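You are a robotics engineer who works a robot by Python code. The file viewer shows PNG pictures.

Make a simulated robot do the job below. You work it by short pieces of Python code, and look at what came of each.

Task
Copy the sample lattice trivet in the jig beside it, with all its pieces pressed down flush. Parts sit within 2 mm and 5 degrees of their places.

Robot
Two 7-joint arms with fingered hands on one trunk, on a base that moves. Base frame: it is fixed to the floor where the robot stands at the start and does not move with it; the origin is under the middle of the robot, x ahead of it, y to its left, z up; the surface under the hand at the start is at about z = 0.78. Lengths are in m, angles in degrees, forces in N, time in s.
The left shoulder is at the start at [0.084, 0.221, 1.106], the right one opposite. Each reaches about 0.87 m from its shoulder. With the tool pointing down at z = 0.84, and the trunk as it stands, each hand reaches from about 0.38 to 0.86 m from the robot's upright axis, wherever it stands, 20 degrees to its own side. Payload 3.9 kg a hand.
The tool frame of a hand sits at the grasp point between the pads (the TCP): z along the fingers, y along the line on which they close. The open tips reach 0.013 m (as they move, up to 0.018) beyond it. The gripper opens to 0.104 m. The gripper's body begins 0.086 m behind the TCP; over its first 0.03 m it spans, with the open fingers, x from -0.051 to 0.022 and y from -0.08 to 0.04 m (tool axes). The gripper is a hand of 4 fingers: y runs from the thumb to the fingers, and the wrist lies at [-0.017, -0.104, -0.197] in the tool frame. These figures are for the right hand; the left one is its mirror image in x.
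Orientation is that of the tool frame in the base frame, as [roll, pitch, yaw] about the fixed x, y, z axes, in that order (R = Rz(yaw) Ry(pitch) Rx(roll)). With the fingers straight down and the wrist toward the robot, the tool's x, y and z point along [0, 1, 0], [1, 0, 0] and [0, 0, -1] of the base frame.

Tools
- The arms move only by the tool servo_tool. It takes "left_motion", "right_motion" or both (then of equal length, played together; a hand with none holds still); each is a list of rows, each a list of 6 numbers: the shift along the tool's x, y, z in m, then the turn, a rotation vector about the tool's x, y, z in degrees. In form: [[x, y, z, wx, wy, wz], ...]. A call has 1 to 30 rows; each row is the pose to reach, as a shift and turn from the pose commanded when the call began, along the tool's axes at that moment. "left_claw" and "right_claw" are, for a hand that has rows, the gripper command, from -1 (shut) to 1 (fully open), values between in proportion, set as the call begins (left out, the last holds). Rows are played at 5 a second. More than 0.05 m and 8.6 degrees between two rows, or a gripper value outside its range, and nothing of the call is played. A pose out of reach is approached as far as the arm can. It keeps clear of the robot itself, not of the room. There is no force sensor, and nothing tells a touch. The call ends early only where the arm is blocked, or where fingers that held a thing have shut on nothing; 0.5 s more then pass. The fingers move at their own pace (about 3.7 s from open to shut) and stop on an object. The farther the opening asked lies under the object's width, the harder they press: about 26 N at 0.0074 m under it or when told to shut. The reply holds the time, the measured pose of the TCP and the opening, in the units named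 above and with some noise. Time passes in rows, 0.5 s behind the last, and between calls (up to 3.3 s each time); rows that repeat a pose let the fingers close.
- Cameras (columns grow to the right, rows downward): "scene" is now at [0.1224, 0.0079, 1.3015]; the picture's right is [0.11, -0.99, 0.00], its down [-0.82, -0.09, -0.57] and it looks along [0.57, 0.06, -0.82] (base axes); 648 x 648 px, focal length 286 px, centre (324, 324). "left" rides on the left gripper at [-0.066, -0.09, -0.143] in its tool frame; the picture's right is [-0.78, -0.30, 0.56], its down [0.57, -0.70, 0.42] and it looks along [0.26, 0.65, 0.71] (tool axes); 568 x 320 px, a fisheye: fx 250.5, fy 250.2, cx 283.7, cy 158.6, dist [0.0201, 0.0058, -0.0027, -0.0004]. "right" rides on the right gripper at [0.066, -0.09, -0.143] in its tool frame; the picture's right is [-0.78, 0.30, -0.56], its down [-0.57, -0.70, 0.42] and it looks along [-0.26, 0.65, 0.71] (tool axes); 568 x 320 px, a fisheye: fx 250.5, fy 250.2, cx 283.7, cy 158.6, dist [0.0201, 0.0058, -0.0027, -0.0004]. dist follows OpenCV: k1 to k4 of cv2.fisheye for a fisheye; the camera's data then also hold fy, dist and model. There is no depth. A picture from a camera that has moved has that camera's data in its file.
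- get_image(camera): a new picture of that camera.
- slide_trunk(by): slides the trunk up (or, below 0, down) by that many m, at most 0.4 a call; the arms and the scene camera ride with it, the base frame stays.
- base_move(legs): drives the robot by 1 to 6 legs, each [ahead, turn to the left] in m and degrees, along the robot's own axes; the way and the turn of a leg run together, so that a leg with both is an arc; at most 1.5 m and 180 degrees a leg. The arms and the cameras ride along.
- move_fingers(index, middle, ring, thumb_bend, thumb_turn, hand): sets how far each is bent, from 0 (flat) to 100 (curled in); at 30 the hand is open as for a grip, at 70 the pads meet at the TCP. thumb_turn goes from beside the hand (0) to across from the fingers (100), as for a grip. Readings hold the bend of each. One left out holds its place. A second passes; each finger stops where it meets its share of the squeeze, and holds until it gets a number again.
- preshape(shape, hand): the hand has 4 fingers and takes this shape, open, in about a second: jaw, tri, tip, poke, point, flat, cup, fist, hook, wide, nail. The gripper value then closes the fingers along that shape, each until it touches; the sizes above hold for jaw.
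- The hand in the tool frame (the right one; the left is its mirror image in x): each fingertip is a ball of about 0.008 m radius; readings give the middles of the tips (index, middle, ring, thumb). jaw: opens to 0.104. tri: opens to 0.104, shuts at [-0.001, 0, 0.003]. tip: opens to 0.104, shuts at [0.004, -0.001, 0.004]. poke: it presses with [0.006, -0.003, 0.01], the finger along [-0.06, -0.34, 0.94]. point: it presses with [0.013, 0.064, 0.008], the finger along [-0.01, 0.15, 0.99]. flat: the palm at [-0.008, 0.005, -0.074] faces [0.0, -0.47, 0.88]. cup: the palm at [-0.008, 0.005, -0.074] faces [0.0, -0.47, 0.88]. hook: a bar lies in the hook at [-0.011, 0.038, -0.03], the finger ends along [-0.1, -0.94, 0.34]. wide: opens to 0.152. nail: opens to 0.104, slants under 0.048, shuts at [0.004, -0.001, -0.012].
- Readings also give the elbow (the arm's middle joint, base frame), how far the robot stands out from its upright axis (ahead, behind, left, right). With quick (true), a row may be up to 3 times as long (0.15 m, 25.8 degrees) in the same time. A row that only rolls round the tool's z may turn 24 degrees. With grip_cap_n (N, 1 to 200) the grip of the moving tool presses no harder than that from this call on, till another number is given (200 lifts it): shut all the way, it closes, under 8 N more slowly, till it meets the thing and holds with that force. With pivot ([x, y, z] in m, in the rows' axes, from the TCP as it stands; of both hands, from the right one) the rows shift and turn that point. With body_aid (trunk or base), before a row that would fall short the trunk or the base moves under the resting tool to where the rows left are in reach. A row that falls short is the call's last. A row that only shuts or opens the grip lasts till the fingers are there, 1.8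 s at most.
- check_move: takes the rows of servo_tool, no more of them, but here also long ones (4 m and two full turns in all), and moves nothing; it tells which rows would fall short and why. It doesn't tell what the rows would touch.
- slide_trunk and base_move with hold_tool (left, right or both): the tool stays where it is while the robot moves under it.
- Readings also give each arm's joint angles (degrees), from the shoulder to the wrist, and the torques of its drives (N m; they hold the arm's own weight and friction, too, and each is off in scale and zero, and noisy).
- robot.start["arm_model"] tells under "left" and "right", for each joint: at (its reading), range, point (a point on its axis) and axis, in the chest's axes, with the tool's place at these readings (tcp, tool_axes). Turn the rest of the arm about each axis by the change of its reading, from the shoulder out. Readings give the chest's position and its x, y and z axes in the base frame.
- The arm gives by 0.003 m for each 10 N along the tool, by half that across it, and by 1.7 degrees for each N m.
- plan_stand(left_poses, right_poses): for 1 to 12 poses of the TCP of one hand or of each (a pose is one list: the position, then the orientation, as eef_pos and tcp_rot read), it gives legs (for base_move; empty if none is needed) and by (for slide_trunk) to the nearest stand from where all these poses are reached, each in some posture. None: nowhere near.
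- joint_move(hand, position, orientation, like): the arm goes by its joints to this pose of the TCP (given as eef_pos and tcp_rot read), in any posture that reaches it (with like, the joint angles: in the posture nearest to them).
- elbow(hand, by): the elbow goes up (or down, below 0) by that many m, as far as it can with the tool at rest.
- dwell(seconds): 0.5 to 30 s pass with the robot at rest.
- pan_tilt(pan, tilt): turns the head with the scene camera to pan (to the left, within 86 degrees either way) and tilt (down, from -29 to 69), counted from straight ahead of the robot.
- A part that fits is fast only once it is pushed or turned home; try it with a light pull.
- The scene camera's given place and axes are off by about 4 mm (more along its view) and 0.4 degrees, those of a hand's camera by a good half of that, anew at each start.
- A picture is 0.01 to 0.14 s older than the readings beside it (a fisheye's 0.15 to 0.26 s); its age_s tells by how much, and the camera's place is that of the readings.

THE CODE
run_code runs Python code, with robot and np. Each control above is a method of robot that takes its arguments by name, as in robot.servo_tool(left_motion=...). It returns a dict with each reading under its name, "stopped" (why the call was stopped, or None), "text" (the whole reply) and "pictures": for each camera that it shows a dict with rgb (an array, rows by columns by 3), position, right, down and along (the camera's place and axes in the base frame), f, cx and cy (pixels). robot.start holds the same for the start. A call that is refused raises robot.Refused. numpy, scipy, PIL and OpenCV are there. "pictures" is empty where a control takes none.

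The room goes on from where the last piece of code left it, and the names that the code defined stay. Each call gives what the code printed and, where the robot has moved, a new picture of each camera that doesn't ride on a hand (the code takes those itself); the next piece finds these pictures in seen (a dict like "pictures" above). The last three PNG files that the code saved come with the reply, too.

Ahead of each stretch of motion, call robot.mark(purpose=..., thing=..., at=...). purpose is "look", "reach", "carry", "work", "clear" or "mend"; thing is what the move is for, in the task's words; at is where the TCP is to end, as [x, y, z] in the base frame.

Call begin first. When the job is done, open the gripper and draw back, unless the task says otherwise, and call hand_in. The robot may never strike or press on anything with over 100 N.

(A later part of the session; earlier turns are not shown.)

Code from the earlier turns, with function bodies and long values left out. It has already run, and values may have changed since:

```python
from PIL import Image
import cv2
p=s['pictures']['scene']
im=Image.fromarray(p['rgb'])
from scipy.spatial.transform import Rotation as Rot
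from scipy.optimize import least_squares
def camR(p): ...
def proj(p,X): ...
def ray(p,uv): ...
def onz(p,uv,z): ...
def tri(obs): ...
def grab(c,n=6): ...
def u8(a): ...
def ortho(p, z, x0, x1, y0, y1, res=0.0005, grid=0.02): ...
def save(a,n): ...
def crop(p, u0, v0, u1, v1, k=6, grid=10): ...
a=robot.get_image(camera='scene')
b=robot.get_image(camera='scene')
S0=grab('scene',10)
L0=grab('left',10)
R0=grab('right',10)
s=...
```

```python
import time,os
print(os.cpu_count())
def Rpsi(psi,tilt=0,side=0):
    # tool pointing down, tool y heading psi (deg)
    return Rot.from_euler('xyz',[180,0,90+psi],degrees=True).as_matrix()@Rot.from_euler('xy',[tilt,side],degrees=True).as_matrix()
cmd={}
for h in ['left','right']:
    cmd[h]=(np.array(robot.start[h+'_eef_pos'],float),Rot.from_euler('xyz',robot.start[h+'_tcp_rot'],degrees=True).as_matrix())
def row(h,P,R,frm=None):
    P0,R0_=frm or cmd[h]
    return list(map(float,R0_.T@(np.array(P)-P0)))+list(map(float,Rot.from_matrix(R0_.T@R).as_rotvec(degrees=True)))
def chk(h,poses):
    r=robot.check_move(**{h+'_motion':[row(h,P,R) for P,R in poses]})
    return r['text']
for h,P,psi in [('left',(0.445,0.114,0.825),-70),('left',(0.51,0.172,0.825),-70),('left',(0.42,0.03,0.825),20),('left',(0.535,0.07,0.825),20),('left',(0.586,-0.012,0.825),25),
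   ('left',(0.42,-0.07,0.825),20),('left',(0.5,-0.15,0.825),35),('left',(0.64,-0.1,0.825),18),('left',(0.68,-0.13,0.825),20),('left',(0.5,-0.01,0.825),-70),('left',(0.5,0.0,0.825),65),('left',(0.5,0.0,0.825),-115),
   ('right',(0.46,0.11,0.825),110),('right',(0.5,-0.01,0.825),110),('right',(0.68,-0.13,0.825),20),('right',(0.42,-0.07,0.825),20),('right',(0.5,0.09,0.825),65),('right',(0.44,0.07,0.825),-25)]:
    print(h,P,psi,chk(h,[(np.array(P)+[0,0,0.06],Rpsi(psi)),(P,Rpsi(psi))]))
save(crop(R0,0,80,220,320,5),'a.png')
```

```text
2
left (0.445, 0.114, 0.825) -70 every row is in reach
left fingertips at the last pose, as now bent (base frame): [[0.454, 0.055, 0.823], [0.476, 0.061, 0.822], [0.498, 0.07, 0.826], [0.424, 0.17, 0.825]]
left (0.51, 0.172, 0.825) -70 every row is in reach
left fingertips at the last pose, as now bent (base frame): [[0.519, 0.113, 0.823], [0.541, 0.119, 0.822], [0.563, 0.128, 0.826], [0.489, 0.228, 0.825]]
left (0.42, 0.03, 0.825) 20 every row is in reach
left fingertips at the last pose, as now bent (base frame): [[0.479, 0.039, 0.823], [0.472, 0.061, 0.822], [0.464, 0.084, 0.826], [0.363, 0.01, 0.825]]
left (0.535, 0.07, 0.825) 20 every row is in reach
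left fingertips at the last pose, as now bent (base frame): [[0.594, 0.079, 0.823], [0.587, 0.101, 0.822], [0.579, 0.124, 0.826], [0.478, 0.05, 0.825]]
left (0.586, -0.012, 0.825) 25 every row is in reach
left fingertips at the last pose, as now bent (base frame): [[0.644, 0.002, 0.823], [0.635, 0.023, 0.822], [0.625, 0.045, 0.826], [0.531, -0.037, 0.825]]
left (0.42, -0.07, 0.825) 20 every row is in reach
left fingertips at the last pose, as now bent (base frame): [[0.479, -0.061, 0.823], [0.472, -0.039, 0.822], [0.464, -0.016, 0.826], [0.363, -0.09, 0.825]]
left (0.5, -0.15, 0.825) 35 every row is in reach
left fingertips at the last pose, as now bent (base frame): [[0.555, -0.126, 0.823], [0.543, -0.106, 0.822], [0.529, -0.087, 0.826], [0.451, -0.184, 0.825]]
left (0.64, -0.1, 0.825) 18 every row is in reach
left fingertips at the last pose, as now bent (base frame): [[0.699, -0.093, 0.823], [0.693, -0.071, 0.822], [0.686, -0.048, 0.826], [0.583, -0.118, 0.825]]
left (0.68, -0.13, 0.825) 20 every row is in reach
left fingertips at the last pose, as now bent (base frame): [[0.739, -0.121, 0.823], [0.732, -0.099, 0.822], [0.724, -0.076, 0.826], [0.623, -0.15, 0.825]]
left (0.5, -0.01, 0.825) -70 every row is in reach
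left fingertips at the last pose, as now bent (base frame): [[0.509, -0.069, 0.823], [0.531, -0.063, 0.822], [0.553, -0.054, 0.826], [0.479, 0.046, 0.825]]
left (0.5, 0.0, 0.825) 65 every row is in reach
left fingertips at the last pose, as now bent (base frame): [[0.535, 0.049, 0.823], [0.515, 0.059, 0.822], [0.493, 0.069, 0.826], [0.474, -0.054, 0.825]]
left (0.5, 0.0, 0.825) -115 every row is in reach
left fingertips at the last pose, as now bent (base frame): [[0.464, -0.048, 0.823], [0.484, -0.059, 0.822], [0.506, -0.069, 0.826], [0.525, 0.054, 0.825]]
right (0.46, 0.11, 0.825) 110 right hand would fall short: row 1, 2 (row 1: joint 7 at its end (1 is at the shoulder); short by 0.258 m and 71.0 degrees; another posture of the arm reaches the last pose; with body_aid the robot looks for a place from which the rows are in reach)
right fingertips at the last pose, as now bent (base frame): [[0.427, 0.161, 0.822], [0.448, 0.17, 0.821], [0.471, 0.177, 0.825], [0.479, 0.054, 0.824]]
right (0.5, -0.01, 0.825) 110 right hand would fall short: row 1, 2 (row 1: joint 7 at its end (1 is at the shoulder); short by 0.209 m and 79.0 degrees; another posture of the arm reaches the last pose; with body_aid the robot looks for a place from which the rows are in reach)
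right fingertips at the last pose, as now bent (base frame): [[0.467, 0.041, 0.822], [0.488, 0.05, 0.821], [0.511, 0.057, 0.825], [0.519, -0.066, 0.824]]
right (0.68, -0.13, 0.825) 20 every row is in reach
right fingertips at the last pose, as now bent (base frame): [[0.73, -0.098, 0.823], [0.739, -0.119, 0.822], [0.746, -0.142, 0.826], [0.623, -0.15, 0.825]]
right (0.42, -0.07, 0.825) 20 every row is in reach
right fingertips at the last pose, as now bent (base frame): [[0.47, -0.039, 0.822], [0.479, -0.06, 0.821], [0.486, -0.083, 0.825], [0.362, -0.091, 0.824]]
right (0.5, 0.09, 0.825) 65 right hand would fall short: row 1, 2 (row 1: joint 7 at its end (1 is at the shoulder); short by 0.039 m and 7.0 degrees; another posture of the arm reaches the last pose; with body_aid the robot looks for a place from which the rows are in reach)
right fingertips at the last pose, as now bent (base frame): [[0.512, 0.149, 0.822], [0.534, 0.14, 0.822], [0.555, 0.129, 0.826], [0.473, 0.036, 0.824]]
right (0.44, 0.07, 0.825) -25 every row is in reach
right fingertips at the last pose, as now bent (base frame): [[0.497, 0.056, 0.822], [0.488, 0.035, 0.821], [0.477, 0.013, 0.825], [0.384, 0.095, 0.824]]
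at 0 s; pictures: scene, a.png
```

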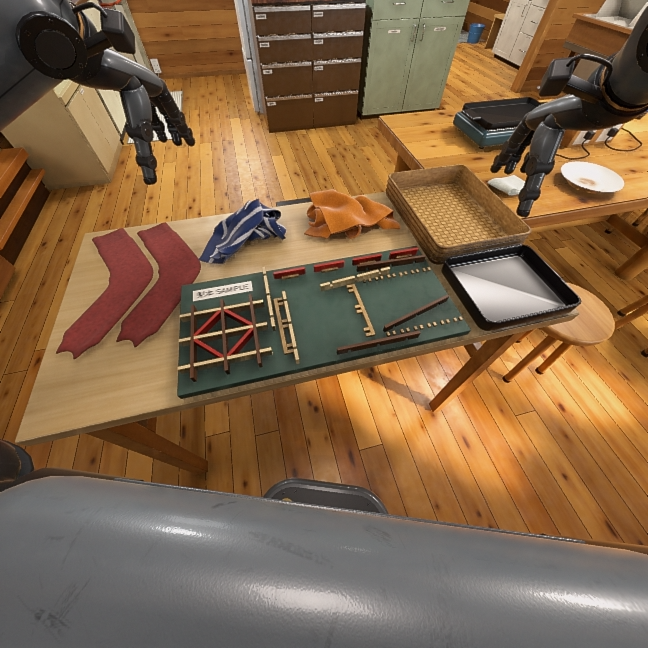

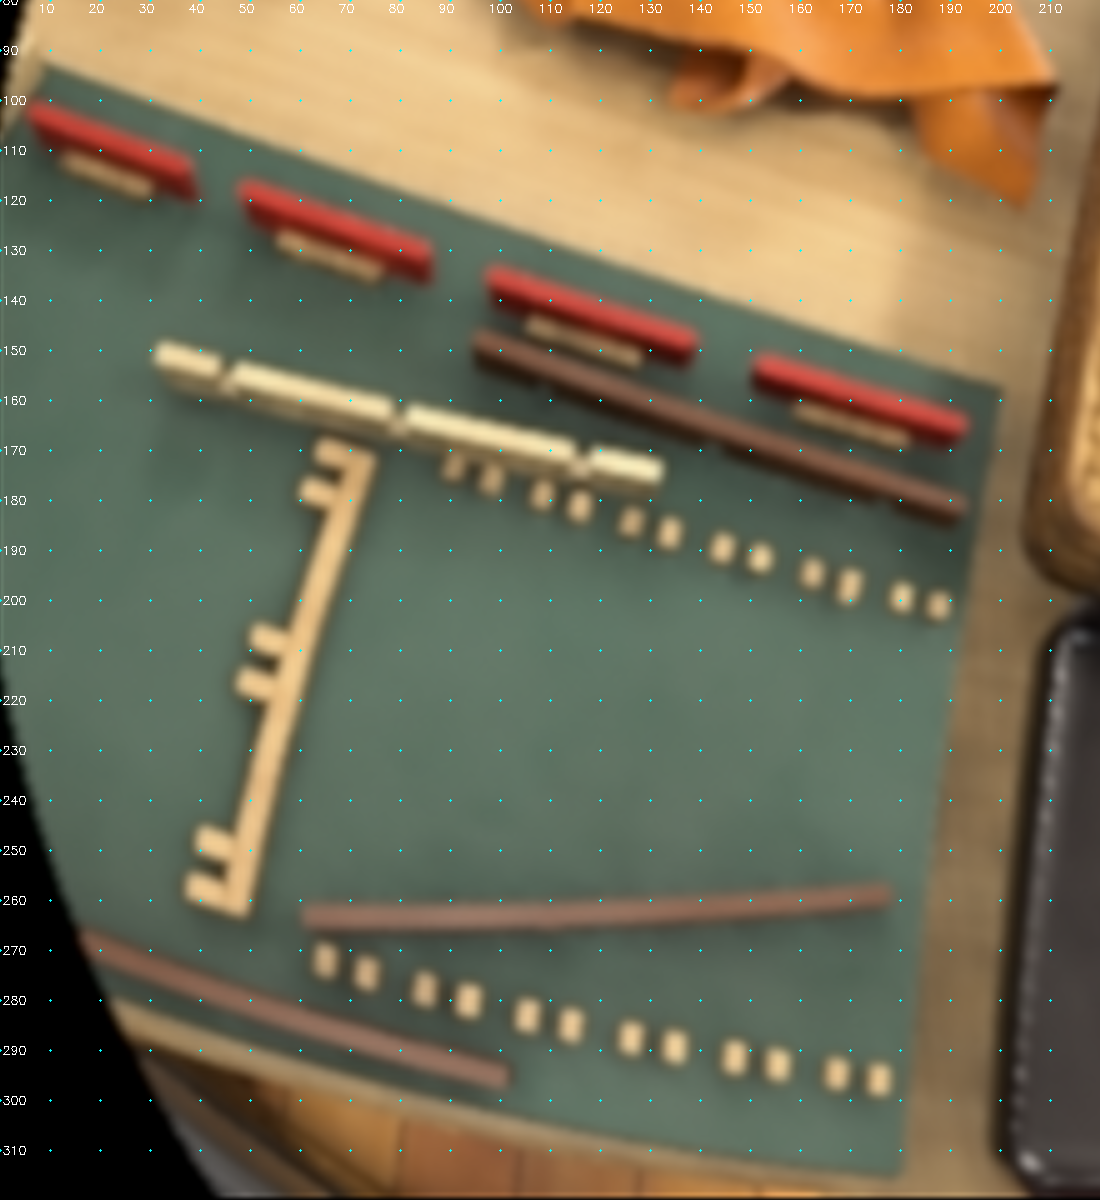

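```python
import scipy.sparse as sp
from scipy.ndimage import map_coordinates
# ---------- model, units mm / deg in board frame (u right, v away, w up) ----------
P=dict(bx=477.,by=51.,bz=815.,bth=20.,p=58.5,L=166.,t=6.,H=16.,nw=6.6,nd=8.,
       fin=84.,ft=6.,fh=5.,fv=68.,bl=11.,bw=5.5,sw=7.5,bh=5.,su=-197.,sv=0.,rl=73.,rt=6.,rH=16.,hl=40.,hw=4.,hg=7.,hh=5.,hu0=-42.,hdu=96.,hv=134.,
       gu0=120.,gdu=30.,gv=74.,gv0=0.,gs=12.5,gw=5.,gl=8.,gh=5.)
def Rz(a): c,s=np.cos(np.radians(a)),np.sin(np.radians(a)); return np.array([[c,-s,0],[s,c,0],[0,0,1.]])
def RB(P): return Rz(P['bth']-90)
def b2w(X,P_=None):
    P_=P_ or P; return (np.asarray(X,float)@RB(P_).T+[P_['bx'],P_['by'],P_['bz']])/1000
def w2b(X,P_=None):
    P_=P_ or P; return (np.asarray(X,float)*1000-[P_['bx'],P_['by'],P_['bz']])@RB(P_)
def box(x0,x1,y0,y1,z0,z1): return np.array([[x0,y0,z0],[x1,y0,z0],[x1,y1,z0],[x0,y1,z0],[x0,y0,z1],[x1,y0,z1],[x1,y1,z1],[x0,y1,z1]],float)
def strip_pr(P,up):
    L,t,H,p,n,d=P['L']/2,P['t']/2,P['H'],P['p'],P['nw']/2,P['nd']
    o=[box(a,b,-t,t,0,H) for a,b in [(-L,-p-n),(-p+n,-n),(n,p-n),(p+n,L)]]
    o+=[box(c-n,c+n,-t,t,0 if up else d,H-d if up else H) for c in (-p,0,p)]
    return o
def red_pr(P):
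    l,t,H=P['rl']/2,P['rt']/2,P['rH']
    xy=np.array([[-l,0],[-l+t,-t],[l-t,-t],[l,0],[l-t,t],[-l+t,t]])
    return [np.vstack([np.c_[xy,np.zeros(6)],np.c_[xy,np.full(6,H)]])]
PIECES=['A','B','C','D','E','F','R1','R2','R3','R4']
def setp(n,u,v,a,w=0,rx=0,ry=0): P.update({n+'u':u,n+'v':v,n+'a':a,n+'w':w,n+'rx':rx,n+'ry':ry})
def pose(n,P_=None):
    P_=P_ or P   # frame at the middle of the piece's underside
    return Rz(P_[n+'a'])@Rot.from_euler('xy',[P_[n+'rx'],P_[n+'ry']],degrees=True).as_matrix(),np.array([P_[n+'u'],P_[n+'v'],P_[n+'w']])
def build(P):
    out=[]
    def add(name,prs,R=np.eye(3),t=np.zeros(3)):
        for q in prs: out.append((name,q@R.T+t))
    for s,nm in ((-1,'JL'),(1,'JR')):
        prs=[box(P['fin'],P['fin']+P['ft'],-P['fv'],P['fv'],0,P['fh'])]
        for k in (-1,0,1):
            for a,b in ((P['sw']/2,P['sw']/2+P['bw']),(-P['sw']/2-P['bw'],-P['sw']/2)):
                prs.append(box(P['fin']-P['bl'],P['fin'],k*P['p']+a,k*P['p']+b,0,P['bh']))
        add(nm,prs,Rz(0 if s>0 else 180))
    su=strip_pr(P,True); sd=strip_pr(P,False); rp=red_pr(P); c=np.array([P['su'],P['sv'],0])
    for k in (-1,0,1):
        add('SL%d'%k,su,Rz(0),c+[0,k*P['p'],0]); add('SD%d'%k,sd,Rz(90),c+[k*P['p'],0,0])
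    for a in (-1,1):
        for b in (-1,1): add('SR%d%d'%(a,b),rp,Rz(-45*a*b),c+[a*P['p']/2,b*P['p']/2,0])
    for k in range(4):
        add('H%d'%k,[box(-P['hl']/2,P['hl']/2,a,b,0,P['hh']) for a,b in ((P['hg']/2,P['hg']/2+P['hw']),(-P['hg']/2-P['hw'],-P['hg']/2))],t=np.array([P['hu0']+k*P['hdu'],P['hv'],0]))
    for s in (-1,1):
        for k in range(6):
            add('G%d%d'%(s,k//2),[box(a*P['gs']/2-P['gw']/2,a*P['gs']/2+P['gw']/2,-P['gl']/2,P['gl']/2,0,P['gh']) for a in (-1,1)],t=np.array([P['gu0']+k*P['gdu'],P['gv0']+s*P['gv'],0]))
    for n in PIECES: add(n,su if n in 'ABC' else sd if n in 'DEF' else rp,*pose(n,P))
    return out
def allV(P): return b2w(np.vstack([q for _,q in build(P)]),P)
def ends(n,p,a,b,z=0.831):
    a=w2b(onz(p,a,z)); b=w2b(onz(p,b,z)); m=(a+b)/2; d=b-a
    setp(n,m[0],m[1],np.degrees(np.arctan2(d[1],d[0]))); print(n,m.round(1),round(P[n+'a'],1),np.linalg.norm(d).round(1))
for nm,uv,z in [('LF far',(273.3,298.3),.82),('LF near',(283.8,353),.82),('RF far',(353.8,283.5),.82),('RF near',(374.8,333.7),.82),('samp c',(223.4,331),.831),('peg00',(390.8,332.3),.82),('peg05',(457.5,318),.82),('peg15',(426,268.5),.82)]:
    print(nm,w2b(onz(S0,uv,z)).round(1))
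ends('A',S0,(273.2,325.3),(263.2,266.3));ends('B',S0,(296.8,359.3),(282.7,290.3));ends('C',S0,(319.5,284.7),(389.7,267.2))
ends('D',S0,(356.7,265.3),(424,255.3));ends('E',S0,(384,326.3),(447.5,295));ends('F',S0,(337,348.7),(419.5,331.5))
ends('R1',S0,(272.7,272.5),(304.7,267.2));ends('R2',S0,(313.2,265.7),(344,260.5));ends('R3',S0,(352,259),(381.3,254));ends('R4',S0,(389.3,252.7),(418,247.7))
```

```text
LF far [-93.2  69.4   5. ]
LF near [-92.4 -70.5   5. ]
RF far [90.3 69.7  5. ]
RF near [ 91.3 -70.    5. ]
samp c [-1.998e+02 -1.000e-01  1.600e+01]
peg00 [123.6 -74.4   5. ]
peg05 [271.1 -73.8   5. ]
peg15 [270.2  75.2   5. ]
A [-102.6   76.    16. ] 89.9 171.2
B [-70.5  -9.   16. ] 89.6 173.1
C [97. 82. 16.] 4.9 171.2
D [193.3 110.6  16. ] -1.9 167.2
E [191.7 -41.7  16. ] 15.5 167.5
F [ 90.6 -91.8  16. ] -0.3 167.6
R1 [-46.5 136.1  16. ] -0.4 74.4
R2 [ 48.2 136.   16. ] -0.1 74.5
R3 [142.1 136.3  16. ] 0.0 73.6
R4 [236.7 136.3  16. ] 0.3 75.0
at 0 s; pictures: none, as the robot has not moved
```

```python
P.update(L=168.,su=-199.,gu0=123.5,gdu=29.5,gv=74.5,hu0=-45.,hdu=94.5,hv=135.,rl=74.,fin=85.5,fv=69.5,p=59.)
CAL={c+k:0. for c in ['scene','left','right'] for k in ['x','y','z','a','b','c']}; P.update(CAL)
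P.update(scenef=0.,leftf=0.,rightf=0.)
def camfix(p,P_=None):
    P_=P_ or P; n=p['name']; q=dict(p); R=camR(p); i=p.get('id','')
    g=lambda k:P_[n+k]+P_.get(i+'_'+k,0.)
    q['position']=p['position']+R.T@np.array([g('x'),g('y'),g('z')])/1000
    R2=Rot.from_rotvec([g('a'),g('b'),g('c')],degrees=True).as_matrix()@R
    q['right'],q['down'],q['along']=R2
    q['f']=p['f']+P_[n+'f']
    if 'fy' in p: q['fy']=p['fy']+P_[n+'f']
    if n=='scene': q['cx']=p['cx']-.5; q['cy']=p['cy']-.5
    return q
_rays={}
def camrays(p,ss):
    key=(p['name'],ss,round(p['f'],1))
    if key not in _rays:
        h,w=p['rgb'].shape[:2]
        U,V=np.meshgrid((np.arange(w*ss)+.5)/ss-.5,(np.arange(h*ss)+.5)/ss-.5)
        x=(U-p['cx'])/p['f']; y=(V-p['cy'])/p.get('fy',p['f'])
        if p.get('model')=='fisheye':
            td=np.hypot(x,y)+1e-12; th=td.copy(); k=p['dist']
            for _ in range(8): t2=th*th; th=td/(1+t2*(k[0]+t2*(k[1]+t2*(k[2]+t2*k[3]))))
            d=np.stack([x/td*np.sin(th),y/td*np.sin(th),np.cos(th)],-1)
        else:
            d=np.stack([x,y,np.ones_like(x)],-1); d/=np.linalg.norm(d,axis=-1,keepdims=True)
        for kk in [kk for kk in _rays if kk[:2]==key[:2]]: del _rays[kk]
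        _rays[key]=d.astype(np.float32)
    return _rays[key]
def pr_edges(n): 
    m=n//2; return [(i,(i+1)%m) for i in range(m)]+[(m+i,m+(i+1)%m) for i in range(m)]+[(i,m+i) for i in range(m)]
def planes(V):
    m=len(V)//2; c=V.mean(0); N=[];D=[]
    for a,b,d in [(0,1,2),(m,m+1,m+2)]+[(i,(i+1)%m,m+i) for i in range(m)]:
        n=np.cross(V[b]-V[a],V[d]-V[a]); n/=np.linalg.norm(n)+1e-20
        if n@(c-V[a])>0: n=-n
        N.append(n);D.append(n@V[a])
    return np.array(N),np.array(D)
def hit(o,d,N,D):
    den=d@N.T; num=D-N@o
    with np.errstate(divide='ignore',invalid='ignore'): t=num/den
    te=np.where(den<0,t,-1e9); tx=np.where(den>0,t,1e9)
    f=te.argmax(1); t0=te.max(1); return (t0<tx.min(1))&(t0>0),t0,f
def valid(p):
    h,w=p['rgb'].shape[:2]; m=np.ones((h,w),np.uint8)
    if p['name']!='scene':
        U,V=np.meshgrid(np.arange(w),np.arange(h)); m[np.hypot(U-p['cx'],V-p['cy'])>281]=0
    m[:2]=0;m[-2:]=0;m[:,:2]=0;m[:,-2:]=0
    for poly in p.get('mask',[]): cv2.fillPoly(m,[np.array(poly,np.int32)],0)
    if 'maskimg' in p: m[p['maskimg']]=0
    return m>0
SIG=dict(scene=0.45,left=0.6,right=1.3)
GAM=1.0
def render(p,P_=None,ss=3):
    P_=P_ or P; q=camfix(p,P_); R=camR(q); o=q['position']; rays=camrays(q,ss); h,w=p['rgb'].shape[:2]
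    prs=[(n,b2w(v,P_)) for n,v in build(P_)]
    Z=np.full((h*ss,w*ss),1e9,np.float32); ID=np.zeros((h*ss,w*ss),np.int16); keys={}; pl=[]
    fr=np.linspace(0,1,6)[:,None,None]
    for n,V in prs:
        N,D=planes(V); pl.append((N,D))
        if n in p.get('hide',()): pl[-1]=None; continue
        E=np.array(pr_edges(len(V))); pts=(V[E[:,0]]*(1-fr)+V[E[:,1]]*fr).reshape(-1,3)
        if ((pts-o)@R[2]).min()<0.0: continue
        uv=(proj(q,pts)+.5)*ss-.5
        a=np.maximum(np.floor(uv.min(0)-3),0).astype(int); b=np.minimum(np.ceil(uv.max(0)+3),[w*ss,h*ss]).astype(int)
        if (b<=a).any(): continue
        m=np.zeros((b[1]-a[1],b[0]-a[0]),np.uint8); hull=cv2.convexHull(np.round(uv-a).astype(np.int32)); cv2.fillConvexPoly(m,hull,1); cv2.polylines(m,[hull],True,1,4)
        r,c=np.nonzero(m); r+=a[1]; c+=a[0]
        if not len(r): continue
        ok,t,f=hit(np.zeros(3),rays[r,c],N@R.T,D-N@o); ok&=t<Z[r,c]
        ids=np.array([keys.setdefault((n,)+tuple(np.round(nn*7).astype(int))+(int(round((dd-nn@b2w(pose(n,P_)[1],P_))*300)) if n in PIECES else 0,),len(keys)+1) for nn,dd in zip(N,D)])
        Z[r[ok],c[ok]]=t[ok]; ID[r[ok],c[ok]]=ids[f[ok]]
    val=valid(p); I=(np.asarray(p['rgb'],np.float32)/255)**GAM*255; sg=SIG[p['name']]
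    r,c=np.nonzero(ID); idv=ID[r,c]; order=np.argsort(idv,kind='stable'); r,c,idv=r[order],c[order],idv[order]
    us,st=np.unique(idv,return_index=True); st=list(st)+[len(idv)]
    rows=[];cols=[];vals=[]
    for j in range(len(us)):
        rr,cc=r[st[j]:st[j+1]],c[st[j]:st[j+1]]
        r0=max(rr.min()//ss-5,0);r1=min(rr.max()//ss+6,h);c0=max(cc.min()//ss-5,0);c1=min(cc.max()//ss+6,w)
        m=np.zeros(((r1-r0)*ss,(c1-c0)*ss),np.float32); m[rr-r0*ss,cc-c0*ss]=1
        m=cv2.resize(cv2.GaussianBlur(m,(0,0),sg*ss),(c1-c0,r1-r0),interpolation=cv2.INTER_AREA)
        a,b=np.nonzero(m>2e-3); rows.append((a+r0)*w+b+c0); cols.append(np.full(len(a),j)); vals.append(m[a,b])
    A=sp.csr_matrix((np.concatenate(vals),(np.concatenate(rows),np.concatenate(cols))),shape=(h*w,len(us)))
    cov=np.asarray(A.sum(1)).reshape(h,w).astype(np.float32)
    wb=((cov<0.02)&val).astype(np.float32)
    num=0;den=1e-9
    for s,k in ((1.5,1),(4,.02),(12,1e-4)):
        num=num+k*cv2.GaussianBlur(I*wb[...,None],(0,0),s); den=den+k*cv2.GaussianBlur(wb,(0,0),s)
    BG=num/den[...,None]
    y=(I-BG*(1-cov)[...,None]).reshape(-1,3); wt=val.ravel().astype(float)
    for it in range(3):
        Aw=A.multiply(wt[:,None]).tocsr()
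        c0=(Aw.T@I.reshape(-1,3))/(np.asarray(Aw.sum(0)).T+1e-6)
        C=np.linalg.solve((Aw.T@A).toarray()+0.05*np.eye(len(us)),Aw.T@y+0.05*c0); C=np.clip(C,0,290)
        e=np.linalg.norm(y-A@C,axis=1); wt=val.ravel()/(1+(e/30)**2)
    S=(A@C).reshape(h,w,3)+BG*(1-cov)[...,None]
    return q,prs,pl,I,S.astype(np.float32),val,cov
def measure(p,P_=None,rng=3.,step=2.5,only=None):
    q,prs,pl,I,S,val,cov=render(p,P_); o=q['position']; h,w=val.shape
    Vall=np.vstack([V for _,V in prs]); ii=[];jj=[];ff=[];nm=[];off=0
    for (n,V),pp in zip(prs,pl):
        if pp is not None and (only is None or any(n.startswith(x) for x in only)) and n not in p.get('skip',()):
            uv=proj(q,V)
            for a,b in pr_edges(len(V)):
                k=int(min(max(round(np.linalg.norm(uv[a]-uv[b])/step),1),80))
                ii+=[off+a]*k; jj+=[off+b]*k; ff+=list((np.arange(k)+.5)/k); nm+=[n]*k
        off+=len(V)
    ii,jj,ff,nm=map(np.array,(ii,jj,ff,nm))
    X=Vall[ii]*(1-ff[:,None])+Vall[jj]*ff[:,None]; uv=proj(q,X)
    ok=(uv[:,0]>3)&(uv[:,0]<w-4)&(uv[:,1]>3)&(uv[:,1]<h-4)&((X-o)@q['along']>0)
    ve=cv2.erode(val.astype(np.uint8),np.ones((5,5),np.uint8))>0
    ok[ok]=ve[np.round(uv[ok,1]).astype(int),np.round(uv[ok,0]).astype(int)]
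    ii,jj,ff,nm,X,uv=[z[ok] for z in (ii,jj,ff,nm,X,uv)]
    d=X-o; L=np.linalg.norm(d,axis=1); d/=L[:,None]; ok=np.ones(len(X),bool)
    for pp in pl:
        if pp is None: continue
        hh,t,_=hit(o,d,pp[0],pp[1]-2e-5); ok&=~(hh&(t<L-3e-4))
    ii,jj,ff,nm,X,uv=[z[ok] for z in (ii,jj,ff,nm,X,uv)]
    T=Vall[jj]-Vall[ii]; T/=np.linalg.norm(T,axis=1)[:,None]+1e-12; tt=proj(q,X+T*1e-4)-uv; tt/=np.linalg.norm(tt,axis=1)[:,None]+1e-12
    nn=np.c_[-tt[:,1],tt[:,0]]
    W=1.5+1.5*SIG[p['name']]; ds=0.25; kw=int(W/ds); kr=int(rng/ds)
    def prof(img,k):
        s=np.arange(-k,k+1)*ds; acc=0
        for a in (-.7,0,.7):
            g=(uv[:,None]+a*tt[:,None]+s[None,:,None]*nn[:,None]).astype(np.float32)
            acc=acc+cv2.remap(img,g[...,0].copy(),g[...,1].copy(),cv2.INTER_CUBIC,borderMode=cv2.BORDER_REPLICATE)
        return acc/3
    ps=prof(S,kw); pi=prof(I,kw+kr); win=np.hanning(2*kw+5)[2:-2][None,:,None]; win=win/win.sum()
    gc=np.linalg.norm(ps[:,kw+2]-ps[:,kw-2],axis=1)
    a=ps-(ps*win).sum(1,keepdims=True); na=np.sqrt((a*a*win).sum((1,2)))+1e-6; sc=[];ga=[]
    for k in range(2*kr+1):
        b0=pi[:,k:k+2*kw+1]; b=b0-(b0*win).sum(1,keepdims=True); nb=np.sqrt((b*b*win).sum((1,2)))+1e-6
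        g=np.clip((a*b*win).sum((1,2))/na**2,0.7,1.4)
        sc.append((((b-g[:,None,None]*a)**2*win).sum((1,2))+0.05*(((b0-ps)*win).sum(1)**2).sum(1))/na**2)
    sc=np.array(sc).T; k=sc.argmin(1); ok=(k>0)&(k<2*kr); k=np.clip(k,1,2*kr-1); r=np.arange(len(k))
    s0,s1,s2=sc[r,k-1],sc[r,k],sc[r,k+1]; sh=(k-kr+0.5*(s0-s2)/(s0-2*s1+s2+1e-12))*ds
    ok&=(s1<0.25)&(gc>9)
    wt=np.minimum(gc/35,1)/np.sqrt(1+s1/0.04)
    p['syn']=S
    return dict(p=p,i=ii[ok],j=jj[ok],f=ff[ok],n=nn[ok],uv=(uv+sh[:,None]*nn)[ok],w=wt[ok],nm=nm[ok],sh=sh[ok])
def PP(p,P_):
    if 'over' in p: Q=dict(P_); Q.update(p['over']); return Q
    return P_
def fit(ims,free,rngs=(3,2,1.5),prior={},only=None,verbose=True,extra=None):
    # free: name -> prior sigma (about the present value unless prior gives a mean)
    ks=list(free); mu=np.array([prior.get(k,P.get(k,0.)) for k in ks]); sg=np.array([free[k] for k in ks])
    for rng in rngs:
        ms=[measure(p,PP(p,P),rng,only=only) for p in ims]
        def res(x):
            Q=dict(P); Q.update(zip(ks,x)); V0=None; out=[]
            for m in ms:
                if 'over' in m['p']: V=allV(PP(m['p'],Q))
                else:
                    if V0 is None: V0=allV(Q)
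                    V=V0
                X=V[m['i']]*(1-m['f'][:,None])+V[m['j']]*m['f'][:,None]
                out.append(((proj(camfix(m['p'],Q),X)-m['uv'])*m['n']).sum(1))
            return np.concatenate(out)
        x=np.array([P.get(k,0.) for k in ks],float); w0=np.concatenate([m['w'] for m in ms])
        r0=res(x); J=np.stack([(res(x+np.eye(len(ks))[i]*1e-2)-r0)/1e-2 for i in range(len(ks))],1); dx=np.zeros(len(ks))
        for c in (rng,rng/2,rng/3,.5,.4,.4,.4):
            r=r0+J@dx; ww=w0**2/(1+(r/max(c,.4))**2)/0.6**2
            Hs=J.T@(J*ww[:,None])+np.diag(1/sg**2); dx=-np.linalg.solve(Hs,J.T@(ww*r0)+(x-mu)/sg**2)
        P.update(zip(ks,map(float,x+dx))); r=r0+J@dx
        if verbose: print('n',[len(m['w']) for m in ms],'med |r| before %.2f after %.2f'%(np.median(abs(r0)),np.median(abs(r))))
    sd=np.sqrt(np.diag(np.linalg.inv(Hs)))
    if verbose: print(' '.join('%s=%.2f(%.2f)'%(k,P[k],s) for k,s in zip(ks,sd)))
    return ms
def overlay(p,u0,v0,u1,v1,k=4,names=None,P_=None):
    P_=PP(p,P_ or P); o=crop(p,u0,v0,u1,v1,k,grid=20); q=camfix(p,P_)
    prs=[(n,b2w(v,P_)) for n,v in build(P_) if n not in p.get('hide',())]; X=[]
    for n,V in prs:
        if names and not any(n.startswith(x) for x in names): continue
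        for a,b in pr_edges(len(V)):
            m=int(np.linalg.norm(V[a]-V[b])/0.0008)+2; X.append(np.linspace(V[a],V[b],m))
    X=np.vstack(X); d=X-q['position']; L=np.linalg.norm(d,axis=1); d/=L[:,None]; ok=d@q['along']>0
    for n,V in prs:
        N,D=planes(V); hh,t,_=hit(q['position'],d,N,D-2e-5); ok&=~(hh&(t<L-3e-4))
    uv=np.round((proj(q,X[ok])-[u0,v0])*k).astype(int); ok=(uv>=0).all(1)&(uv[:,0]<o.shape[1])&(uv[:,1]<o.shape[0])
    o[uv[ok,1],uv[ok,0]]=(0,140,255)
    return o
S0['id']='S0';L0['id']='L0';R0['id']='R0'
def calfree(c):
    s=(4,.4) if c=='scene' else (2.4,.25)
    return {c+'x':s[0],c+'y':s[0],c+'z':s[0]*1.5,c+'a':s[1],c+'b':s[1],c+'c':s[1]}
ZERO={k:0. for k in list(CAL)+['scenef','leftf','rightf']}
save(overlay(S0,170,235,480,405,5),'a.png');save(overlay(L0,340,30,568,320,4),'b.png');save(overlay(R0,0,80,220,320,4),'c.png')
```

```text
at 0 s; pictures: a.png, b.png, c.png
```

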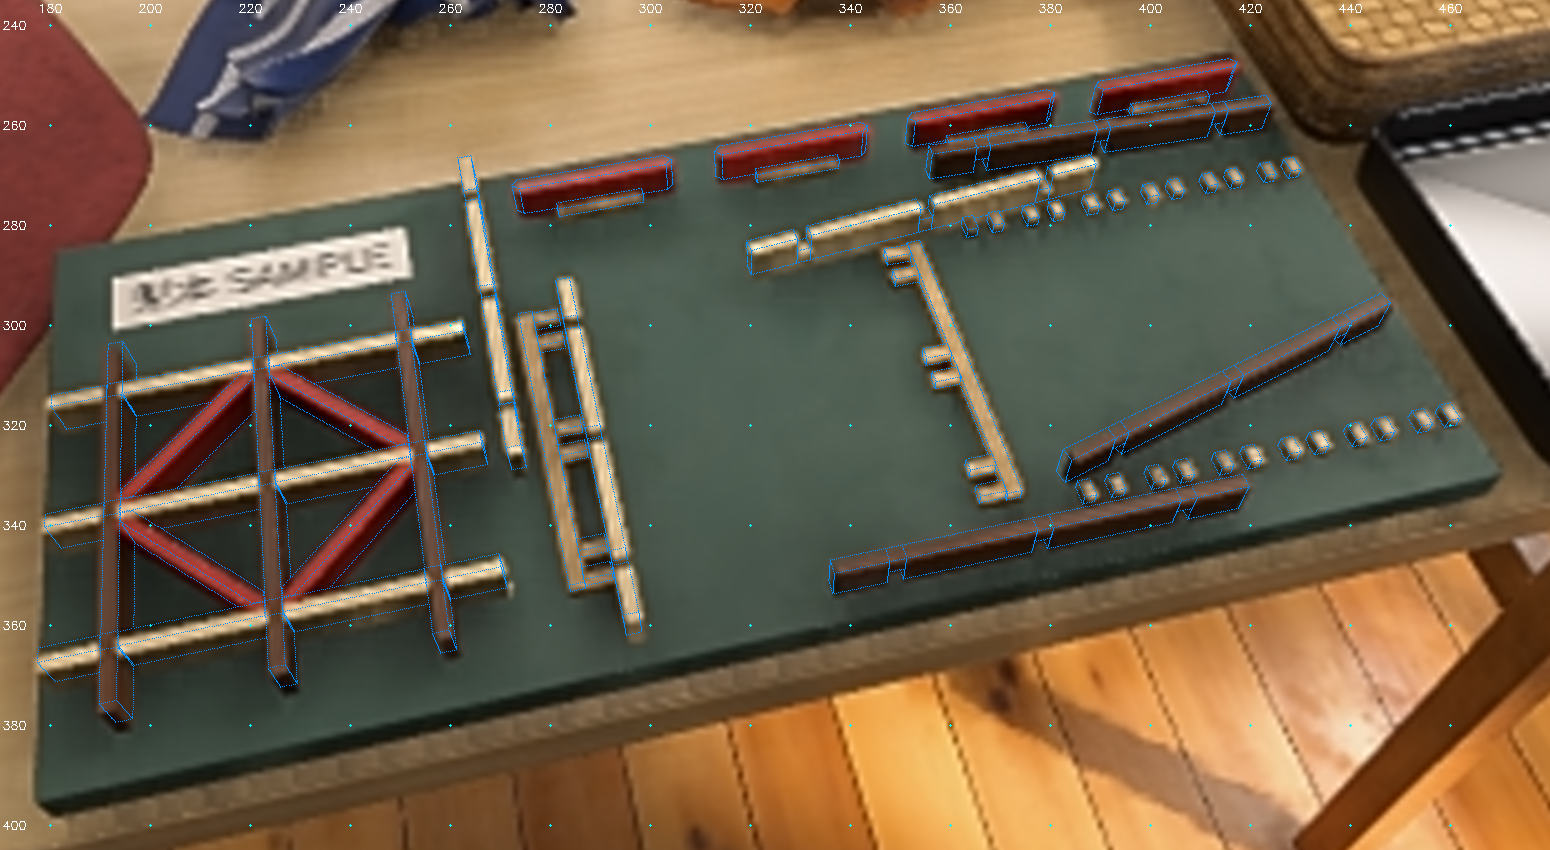

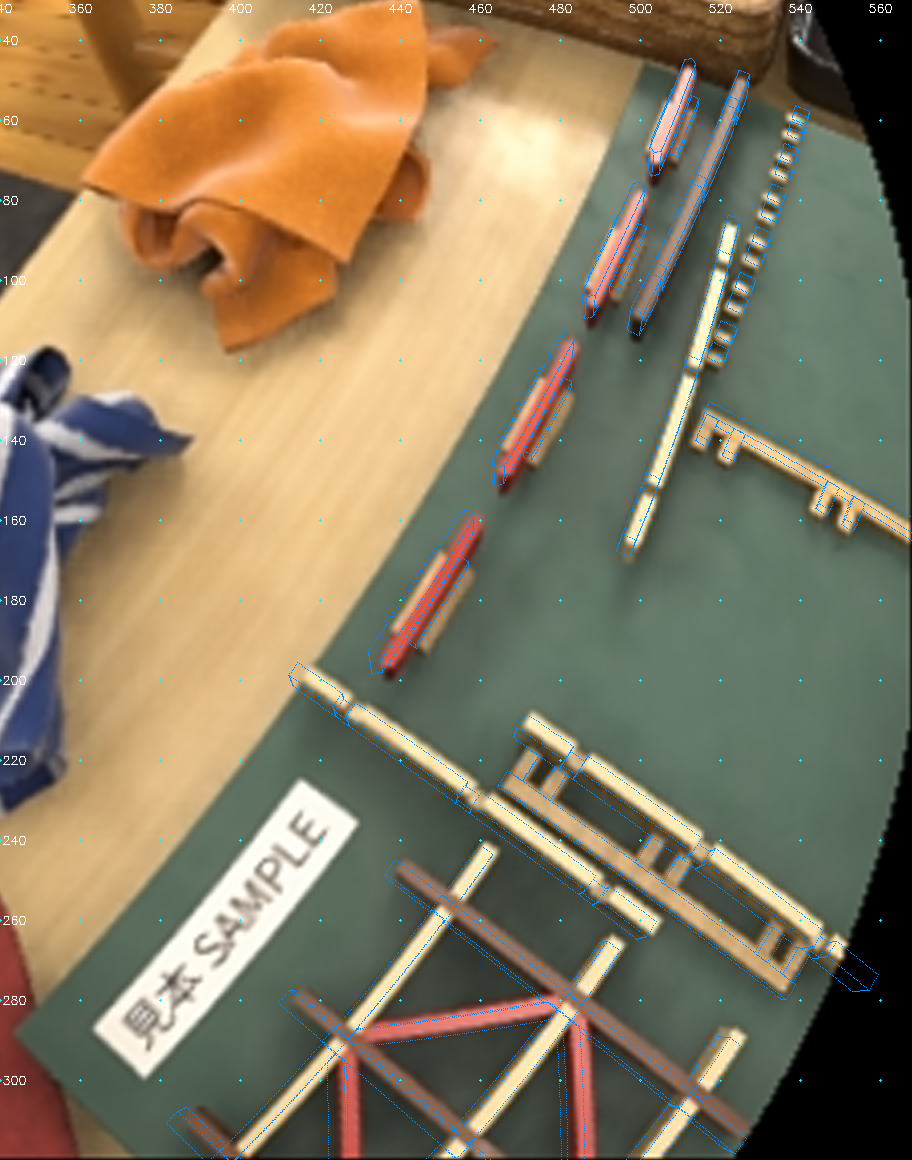

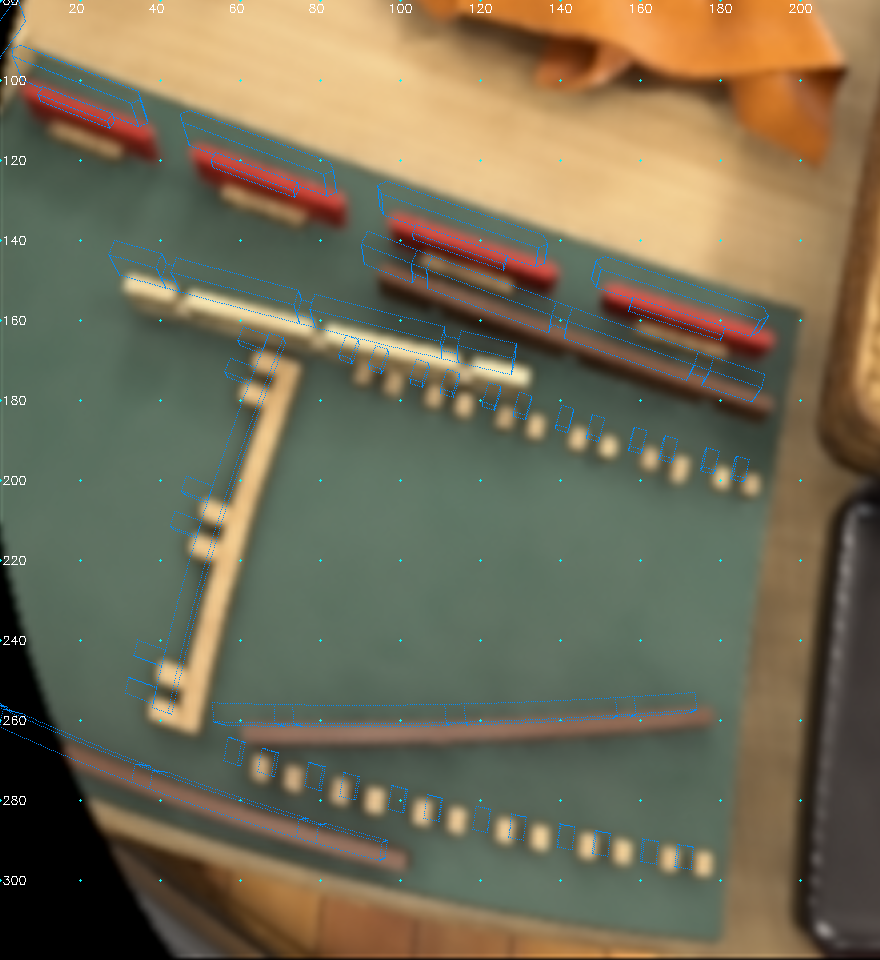

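```python
def ptfit(obs,free,prior={}):
    ks=list(free); x0=np.array([P.get(k,0.) for k in ks]); mu=np.array([prior.get(k,P.get(k,0.)) for k in ks]); sg=np.array(list(free.values()))
    def res(x):
        Q=dict(P);Q.update(zip(ks,x))
        return np.concatenate([(proj(camfix(p,Q),b2w(X(Q) if callable(X) else X,Q))-uv)/.7 for p,X,uv in obs]+[(x-mu)/sg])
    s=least_squares(res,x0); P.update(zip(ks,map(float,s.x))); print({k:round(P[k],2) for k in ks},(s.fun[:2*len(obs)]*.7).round(1))
def loc(n,x): return lambda Q:pose(n,Q)[0]@np.array(x,float)+pose(n,Q)[1]
ptfit([(R0,(91.5,69.5,5),(75,170.5)),(R0,(91.5,-69.5,5),(49.3,263.3)),(R0,(123.5,-74.5,5),(69.2,273.3)),(R0,(271,-74.5,5),(171.7,295.3)),(R0,(271,74.5,5),(184,200.3)),(R0,loc('R1',(0,0,16)),(22,107.5)),(R0,loc('R4',(0,0,16)),(172,158.5))],calfree('right'),ZERO)
geo={k:2. for k in 'p L t H nw nd fin ft fh fv bl bw sw bh su sv rl rt rH hl hw hg hh hu0 hdu hv gu0 gdu gv gv0 gs gw gl gh'.split()}
pcs={n+k:4. for n in PIECES for k in 'uva'}
brd=dict(bx=20,by=20,bz=20,bth=3)
t0=time.time()
ms=fit([S0,L0,R0],{**brd,**calfree('scene'),**calfree('left'),**calfree('right')},rngs=(3,3),prior=ZERO)
ms=fit([S0,L0,R0],{**brd,**calfree('scene'),**calfree('left'),**calfree('right'),**geo,**pcs},rngs=(2,2,1.5,1.5,1.5),prior=ZERO)
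print(time.time()-t0)
def cmp(p,u0,v0,u1,v1,k=4,ax=1):
    return np.concatenate([overlay(p,u0,v0,u1,v1,k),crop(dict(rgb=(np.maximum(p['syn'],0)/255)**(1/GAM)*255),u0,v0,u1,v1,k,0)],ax)
save(cmp(S0,170,235,480,405,4,0),'a.png');save(cmp(L0,340,30,568,320,4),'b.png');save(cmp(R0,0,80,220,320,4),'c.png')
```

```text
{'rightx': 1.23, 'righty': -6.04, 'rightz': -9.96, 'righta': -0.17, 'rightb': 0.07, 'rightc': -0.64} [ 0.3  0.7 -0.5 -0.2 -0.1  0.1 -0.5  0.4  0.1  0.  -0.1 -1.   0.8 -0.7]
n [1522, 1288, 1215] med |r| before 0.47 after 0.24
n [1817, 1589, 1296] med |r| before 0.25 after 0.20
bx=476.39(1.97) by=45.95(1.65) bz=806.47(1.99) bth=20.45(0.15) scenex=-0.24(1.96) sceney=5.24(1.81) scenez=9.22(2.27) scenea=-0.10(0.08) sceneb=-0.39(0.11) scenec=0.30(0.13) leftx=1.51(1.70) lefty=-1.76(1.70) leftz=0.24(2.32) lefta=0.37(0.13) leftb=-0.06(0.15) leftc=-0.08(0.13) rightx=-0.32(1.69) righty=-2.27(1.75) rightz=-5.66(2.26) righta=-0.33(0.15) rightb=-0.21(0.13) rightc=-0.27(0.13)
n [1817, 1607, 1297] med |r| before 0.20 after 0.10
n [1916, 1698, 1294] med |r| before 0.10 after 0.08
n [1901, 1787, 1290] med |r| before 0.08 after 0.07
n [1907, 1784, 1304] med |r| before 0.08 after 0.08
n [1913, 1764, 1316] med |r| before 0.08 after 0.08
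bx=475.38(2.04) by=45.61(1.67) bz=804.25(2.62) bth=20.57(0.16) scenex=1.38(1.97) sceney=3.88(1.98) scenez=8.23(2.38) scenea=0.26(0.09) sceneb=-0.27(0.12) scenec=0.32(0.13) leftx=0.51(1.80) lefty=-0.79(1.73) leftz=-2.57(2.36) lefta=0.09(0.13) leftb=-0.09(0.15) leftc=-0.19(0.12) rightx=-0.53(1.78) righty=-1.90(1.79) rightz=-1.68(2.35) righta=-0.04(0.16) rightb=0.09(0.14) rightc=-0.09(0.14) p=59.69(0.23) L=169.41(0.71) t=6.43(0.07) H=16.46(0.24) nw=6.13(0.22) nd=8.92(0.63) fin=85.56(0.35) ft=6.61(0.17) fh=3.97(0.37) fv=69.70(0.43) bl=11.27(0.27) bw=6.93(0.20) sw=6.29(0.28) bh=4.02(0.41) su=-199.68(0.77) sv=-0.00(0.17) rl=75.27(0.48) rt=6.52(0.12) rH=16.32(0.28) hl=39.64(0.56) hw=5.05(0.22) hg=8.03(0.61) hh=4.76(0.39) hu0=-45.41(0.48) hdu=94.32(0.42) hv=134.43(0.58) gu0=123.59(0.50) gdu=29.71(0.13) gv=74.55(0.31) gv0=-0.08(0.18) gs=12.47(0.17) gw=5.58(0.17) gl=8.23(0.18) gh=4.52(0.31) Au=-102.43(0.41) Av=74.93(0.40) Aa=89.31(0.11) Bu=-70.28(0.30) Bv=-9.32(0.25) Ba=89.05(0.12) Cu=97.35(0.43) Cv=80.83(0.34) Ca=5.08(0.11) Du=195.40(0.89) Dv=109.00(0.45) Da=-2.14(0.12) Eu=192.81(0.90) Ev=-42.40(0.31) Ea=15.25(0.14) Fu=89.67(0.66) Fv=-91.27(0.40) Fa=-0.51(0.18) R1u=-45.40(0.48) R1v=134.39(0.54) R1a=0.05(0.37) R2u=49.05(0.49) R2v=134.45(0.54) R2a=-0.22(0.36) R3u=143.22(0.68) R3v=134.28(0.55) R3a=-0.05(0.37) R4u=237.71(1.01) R4v=134.28(0.57) R4a=0.04(0.40)
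9.062039852142334
at 0 s; pictures: a.png, b.png, c.png
```

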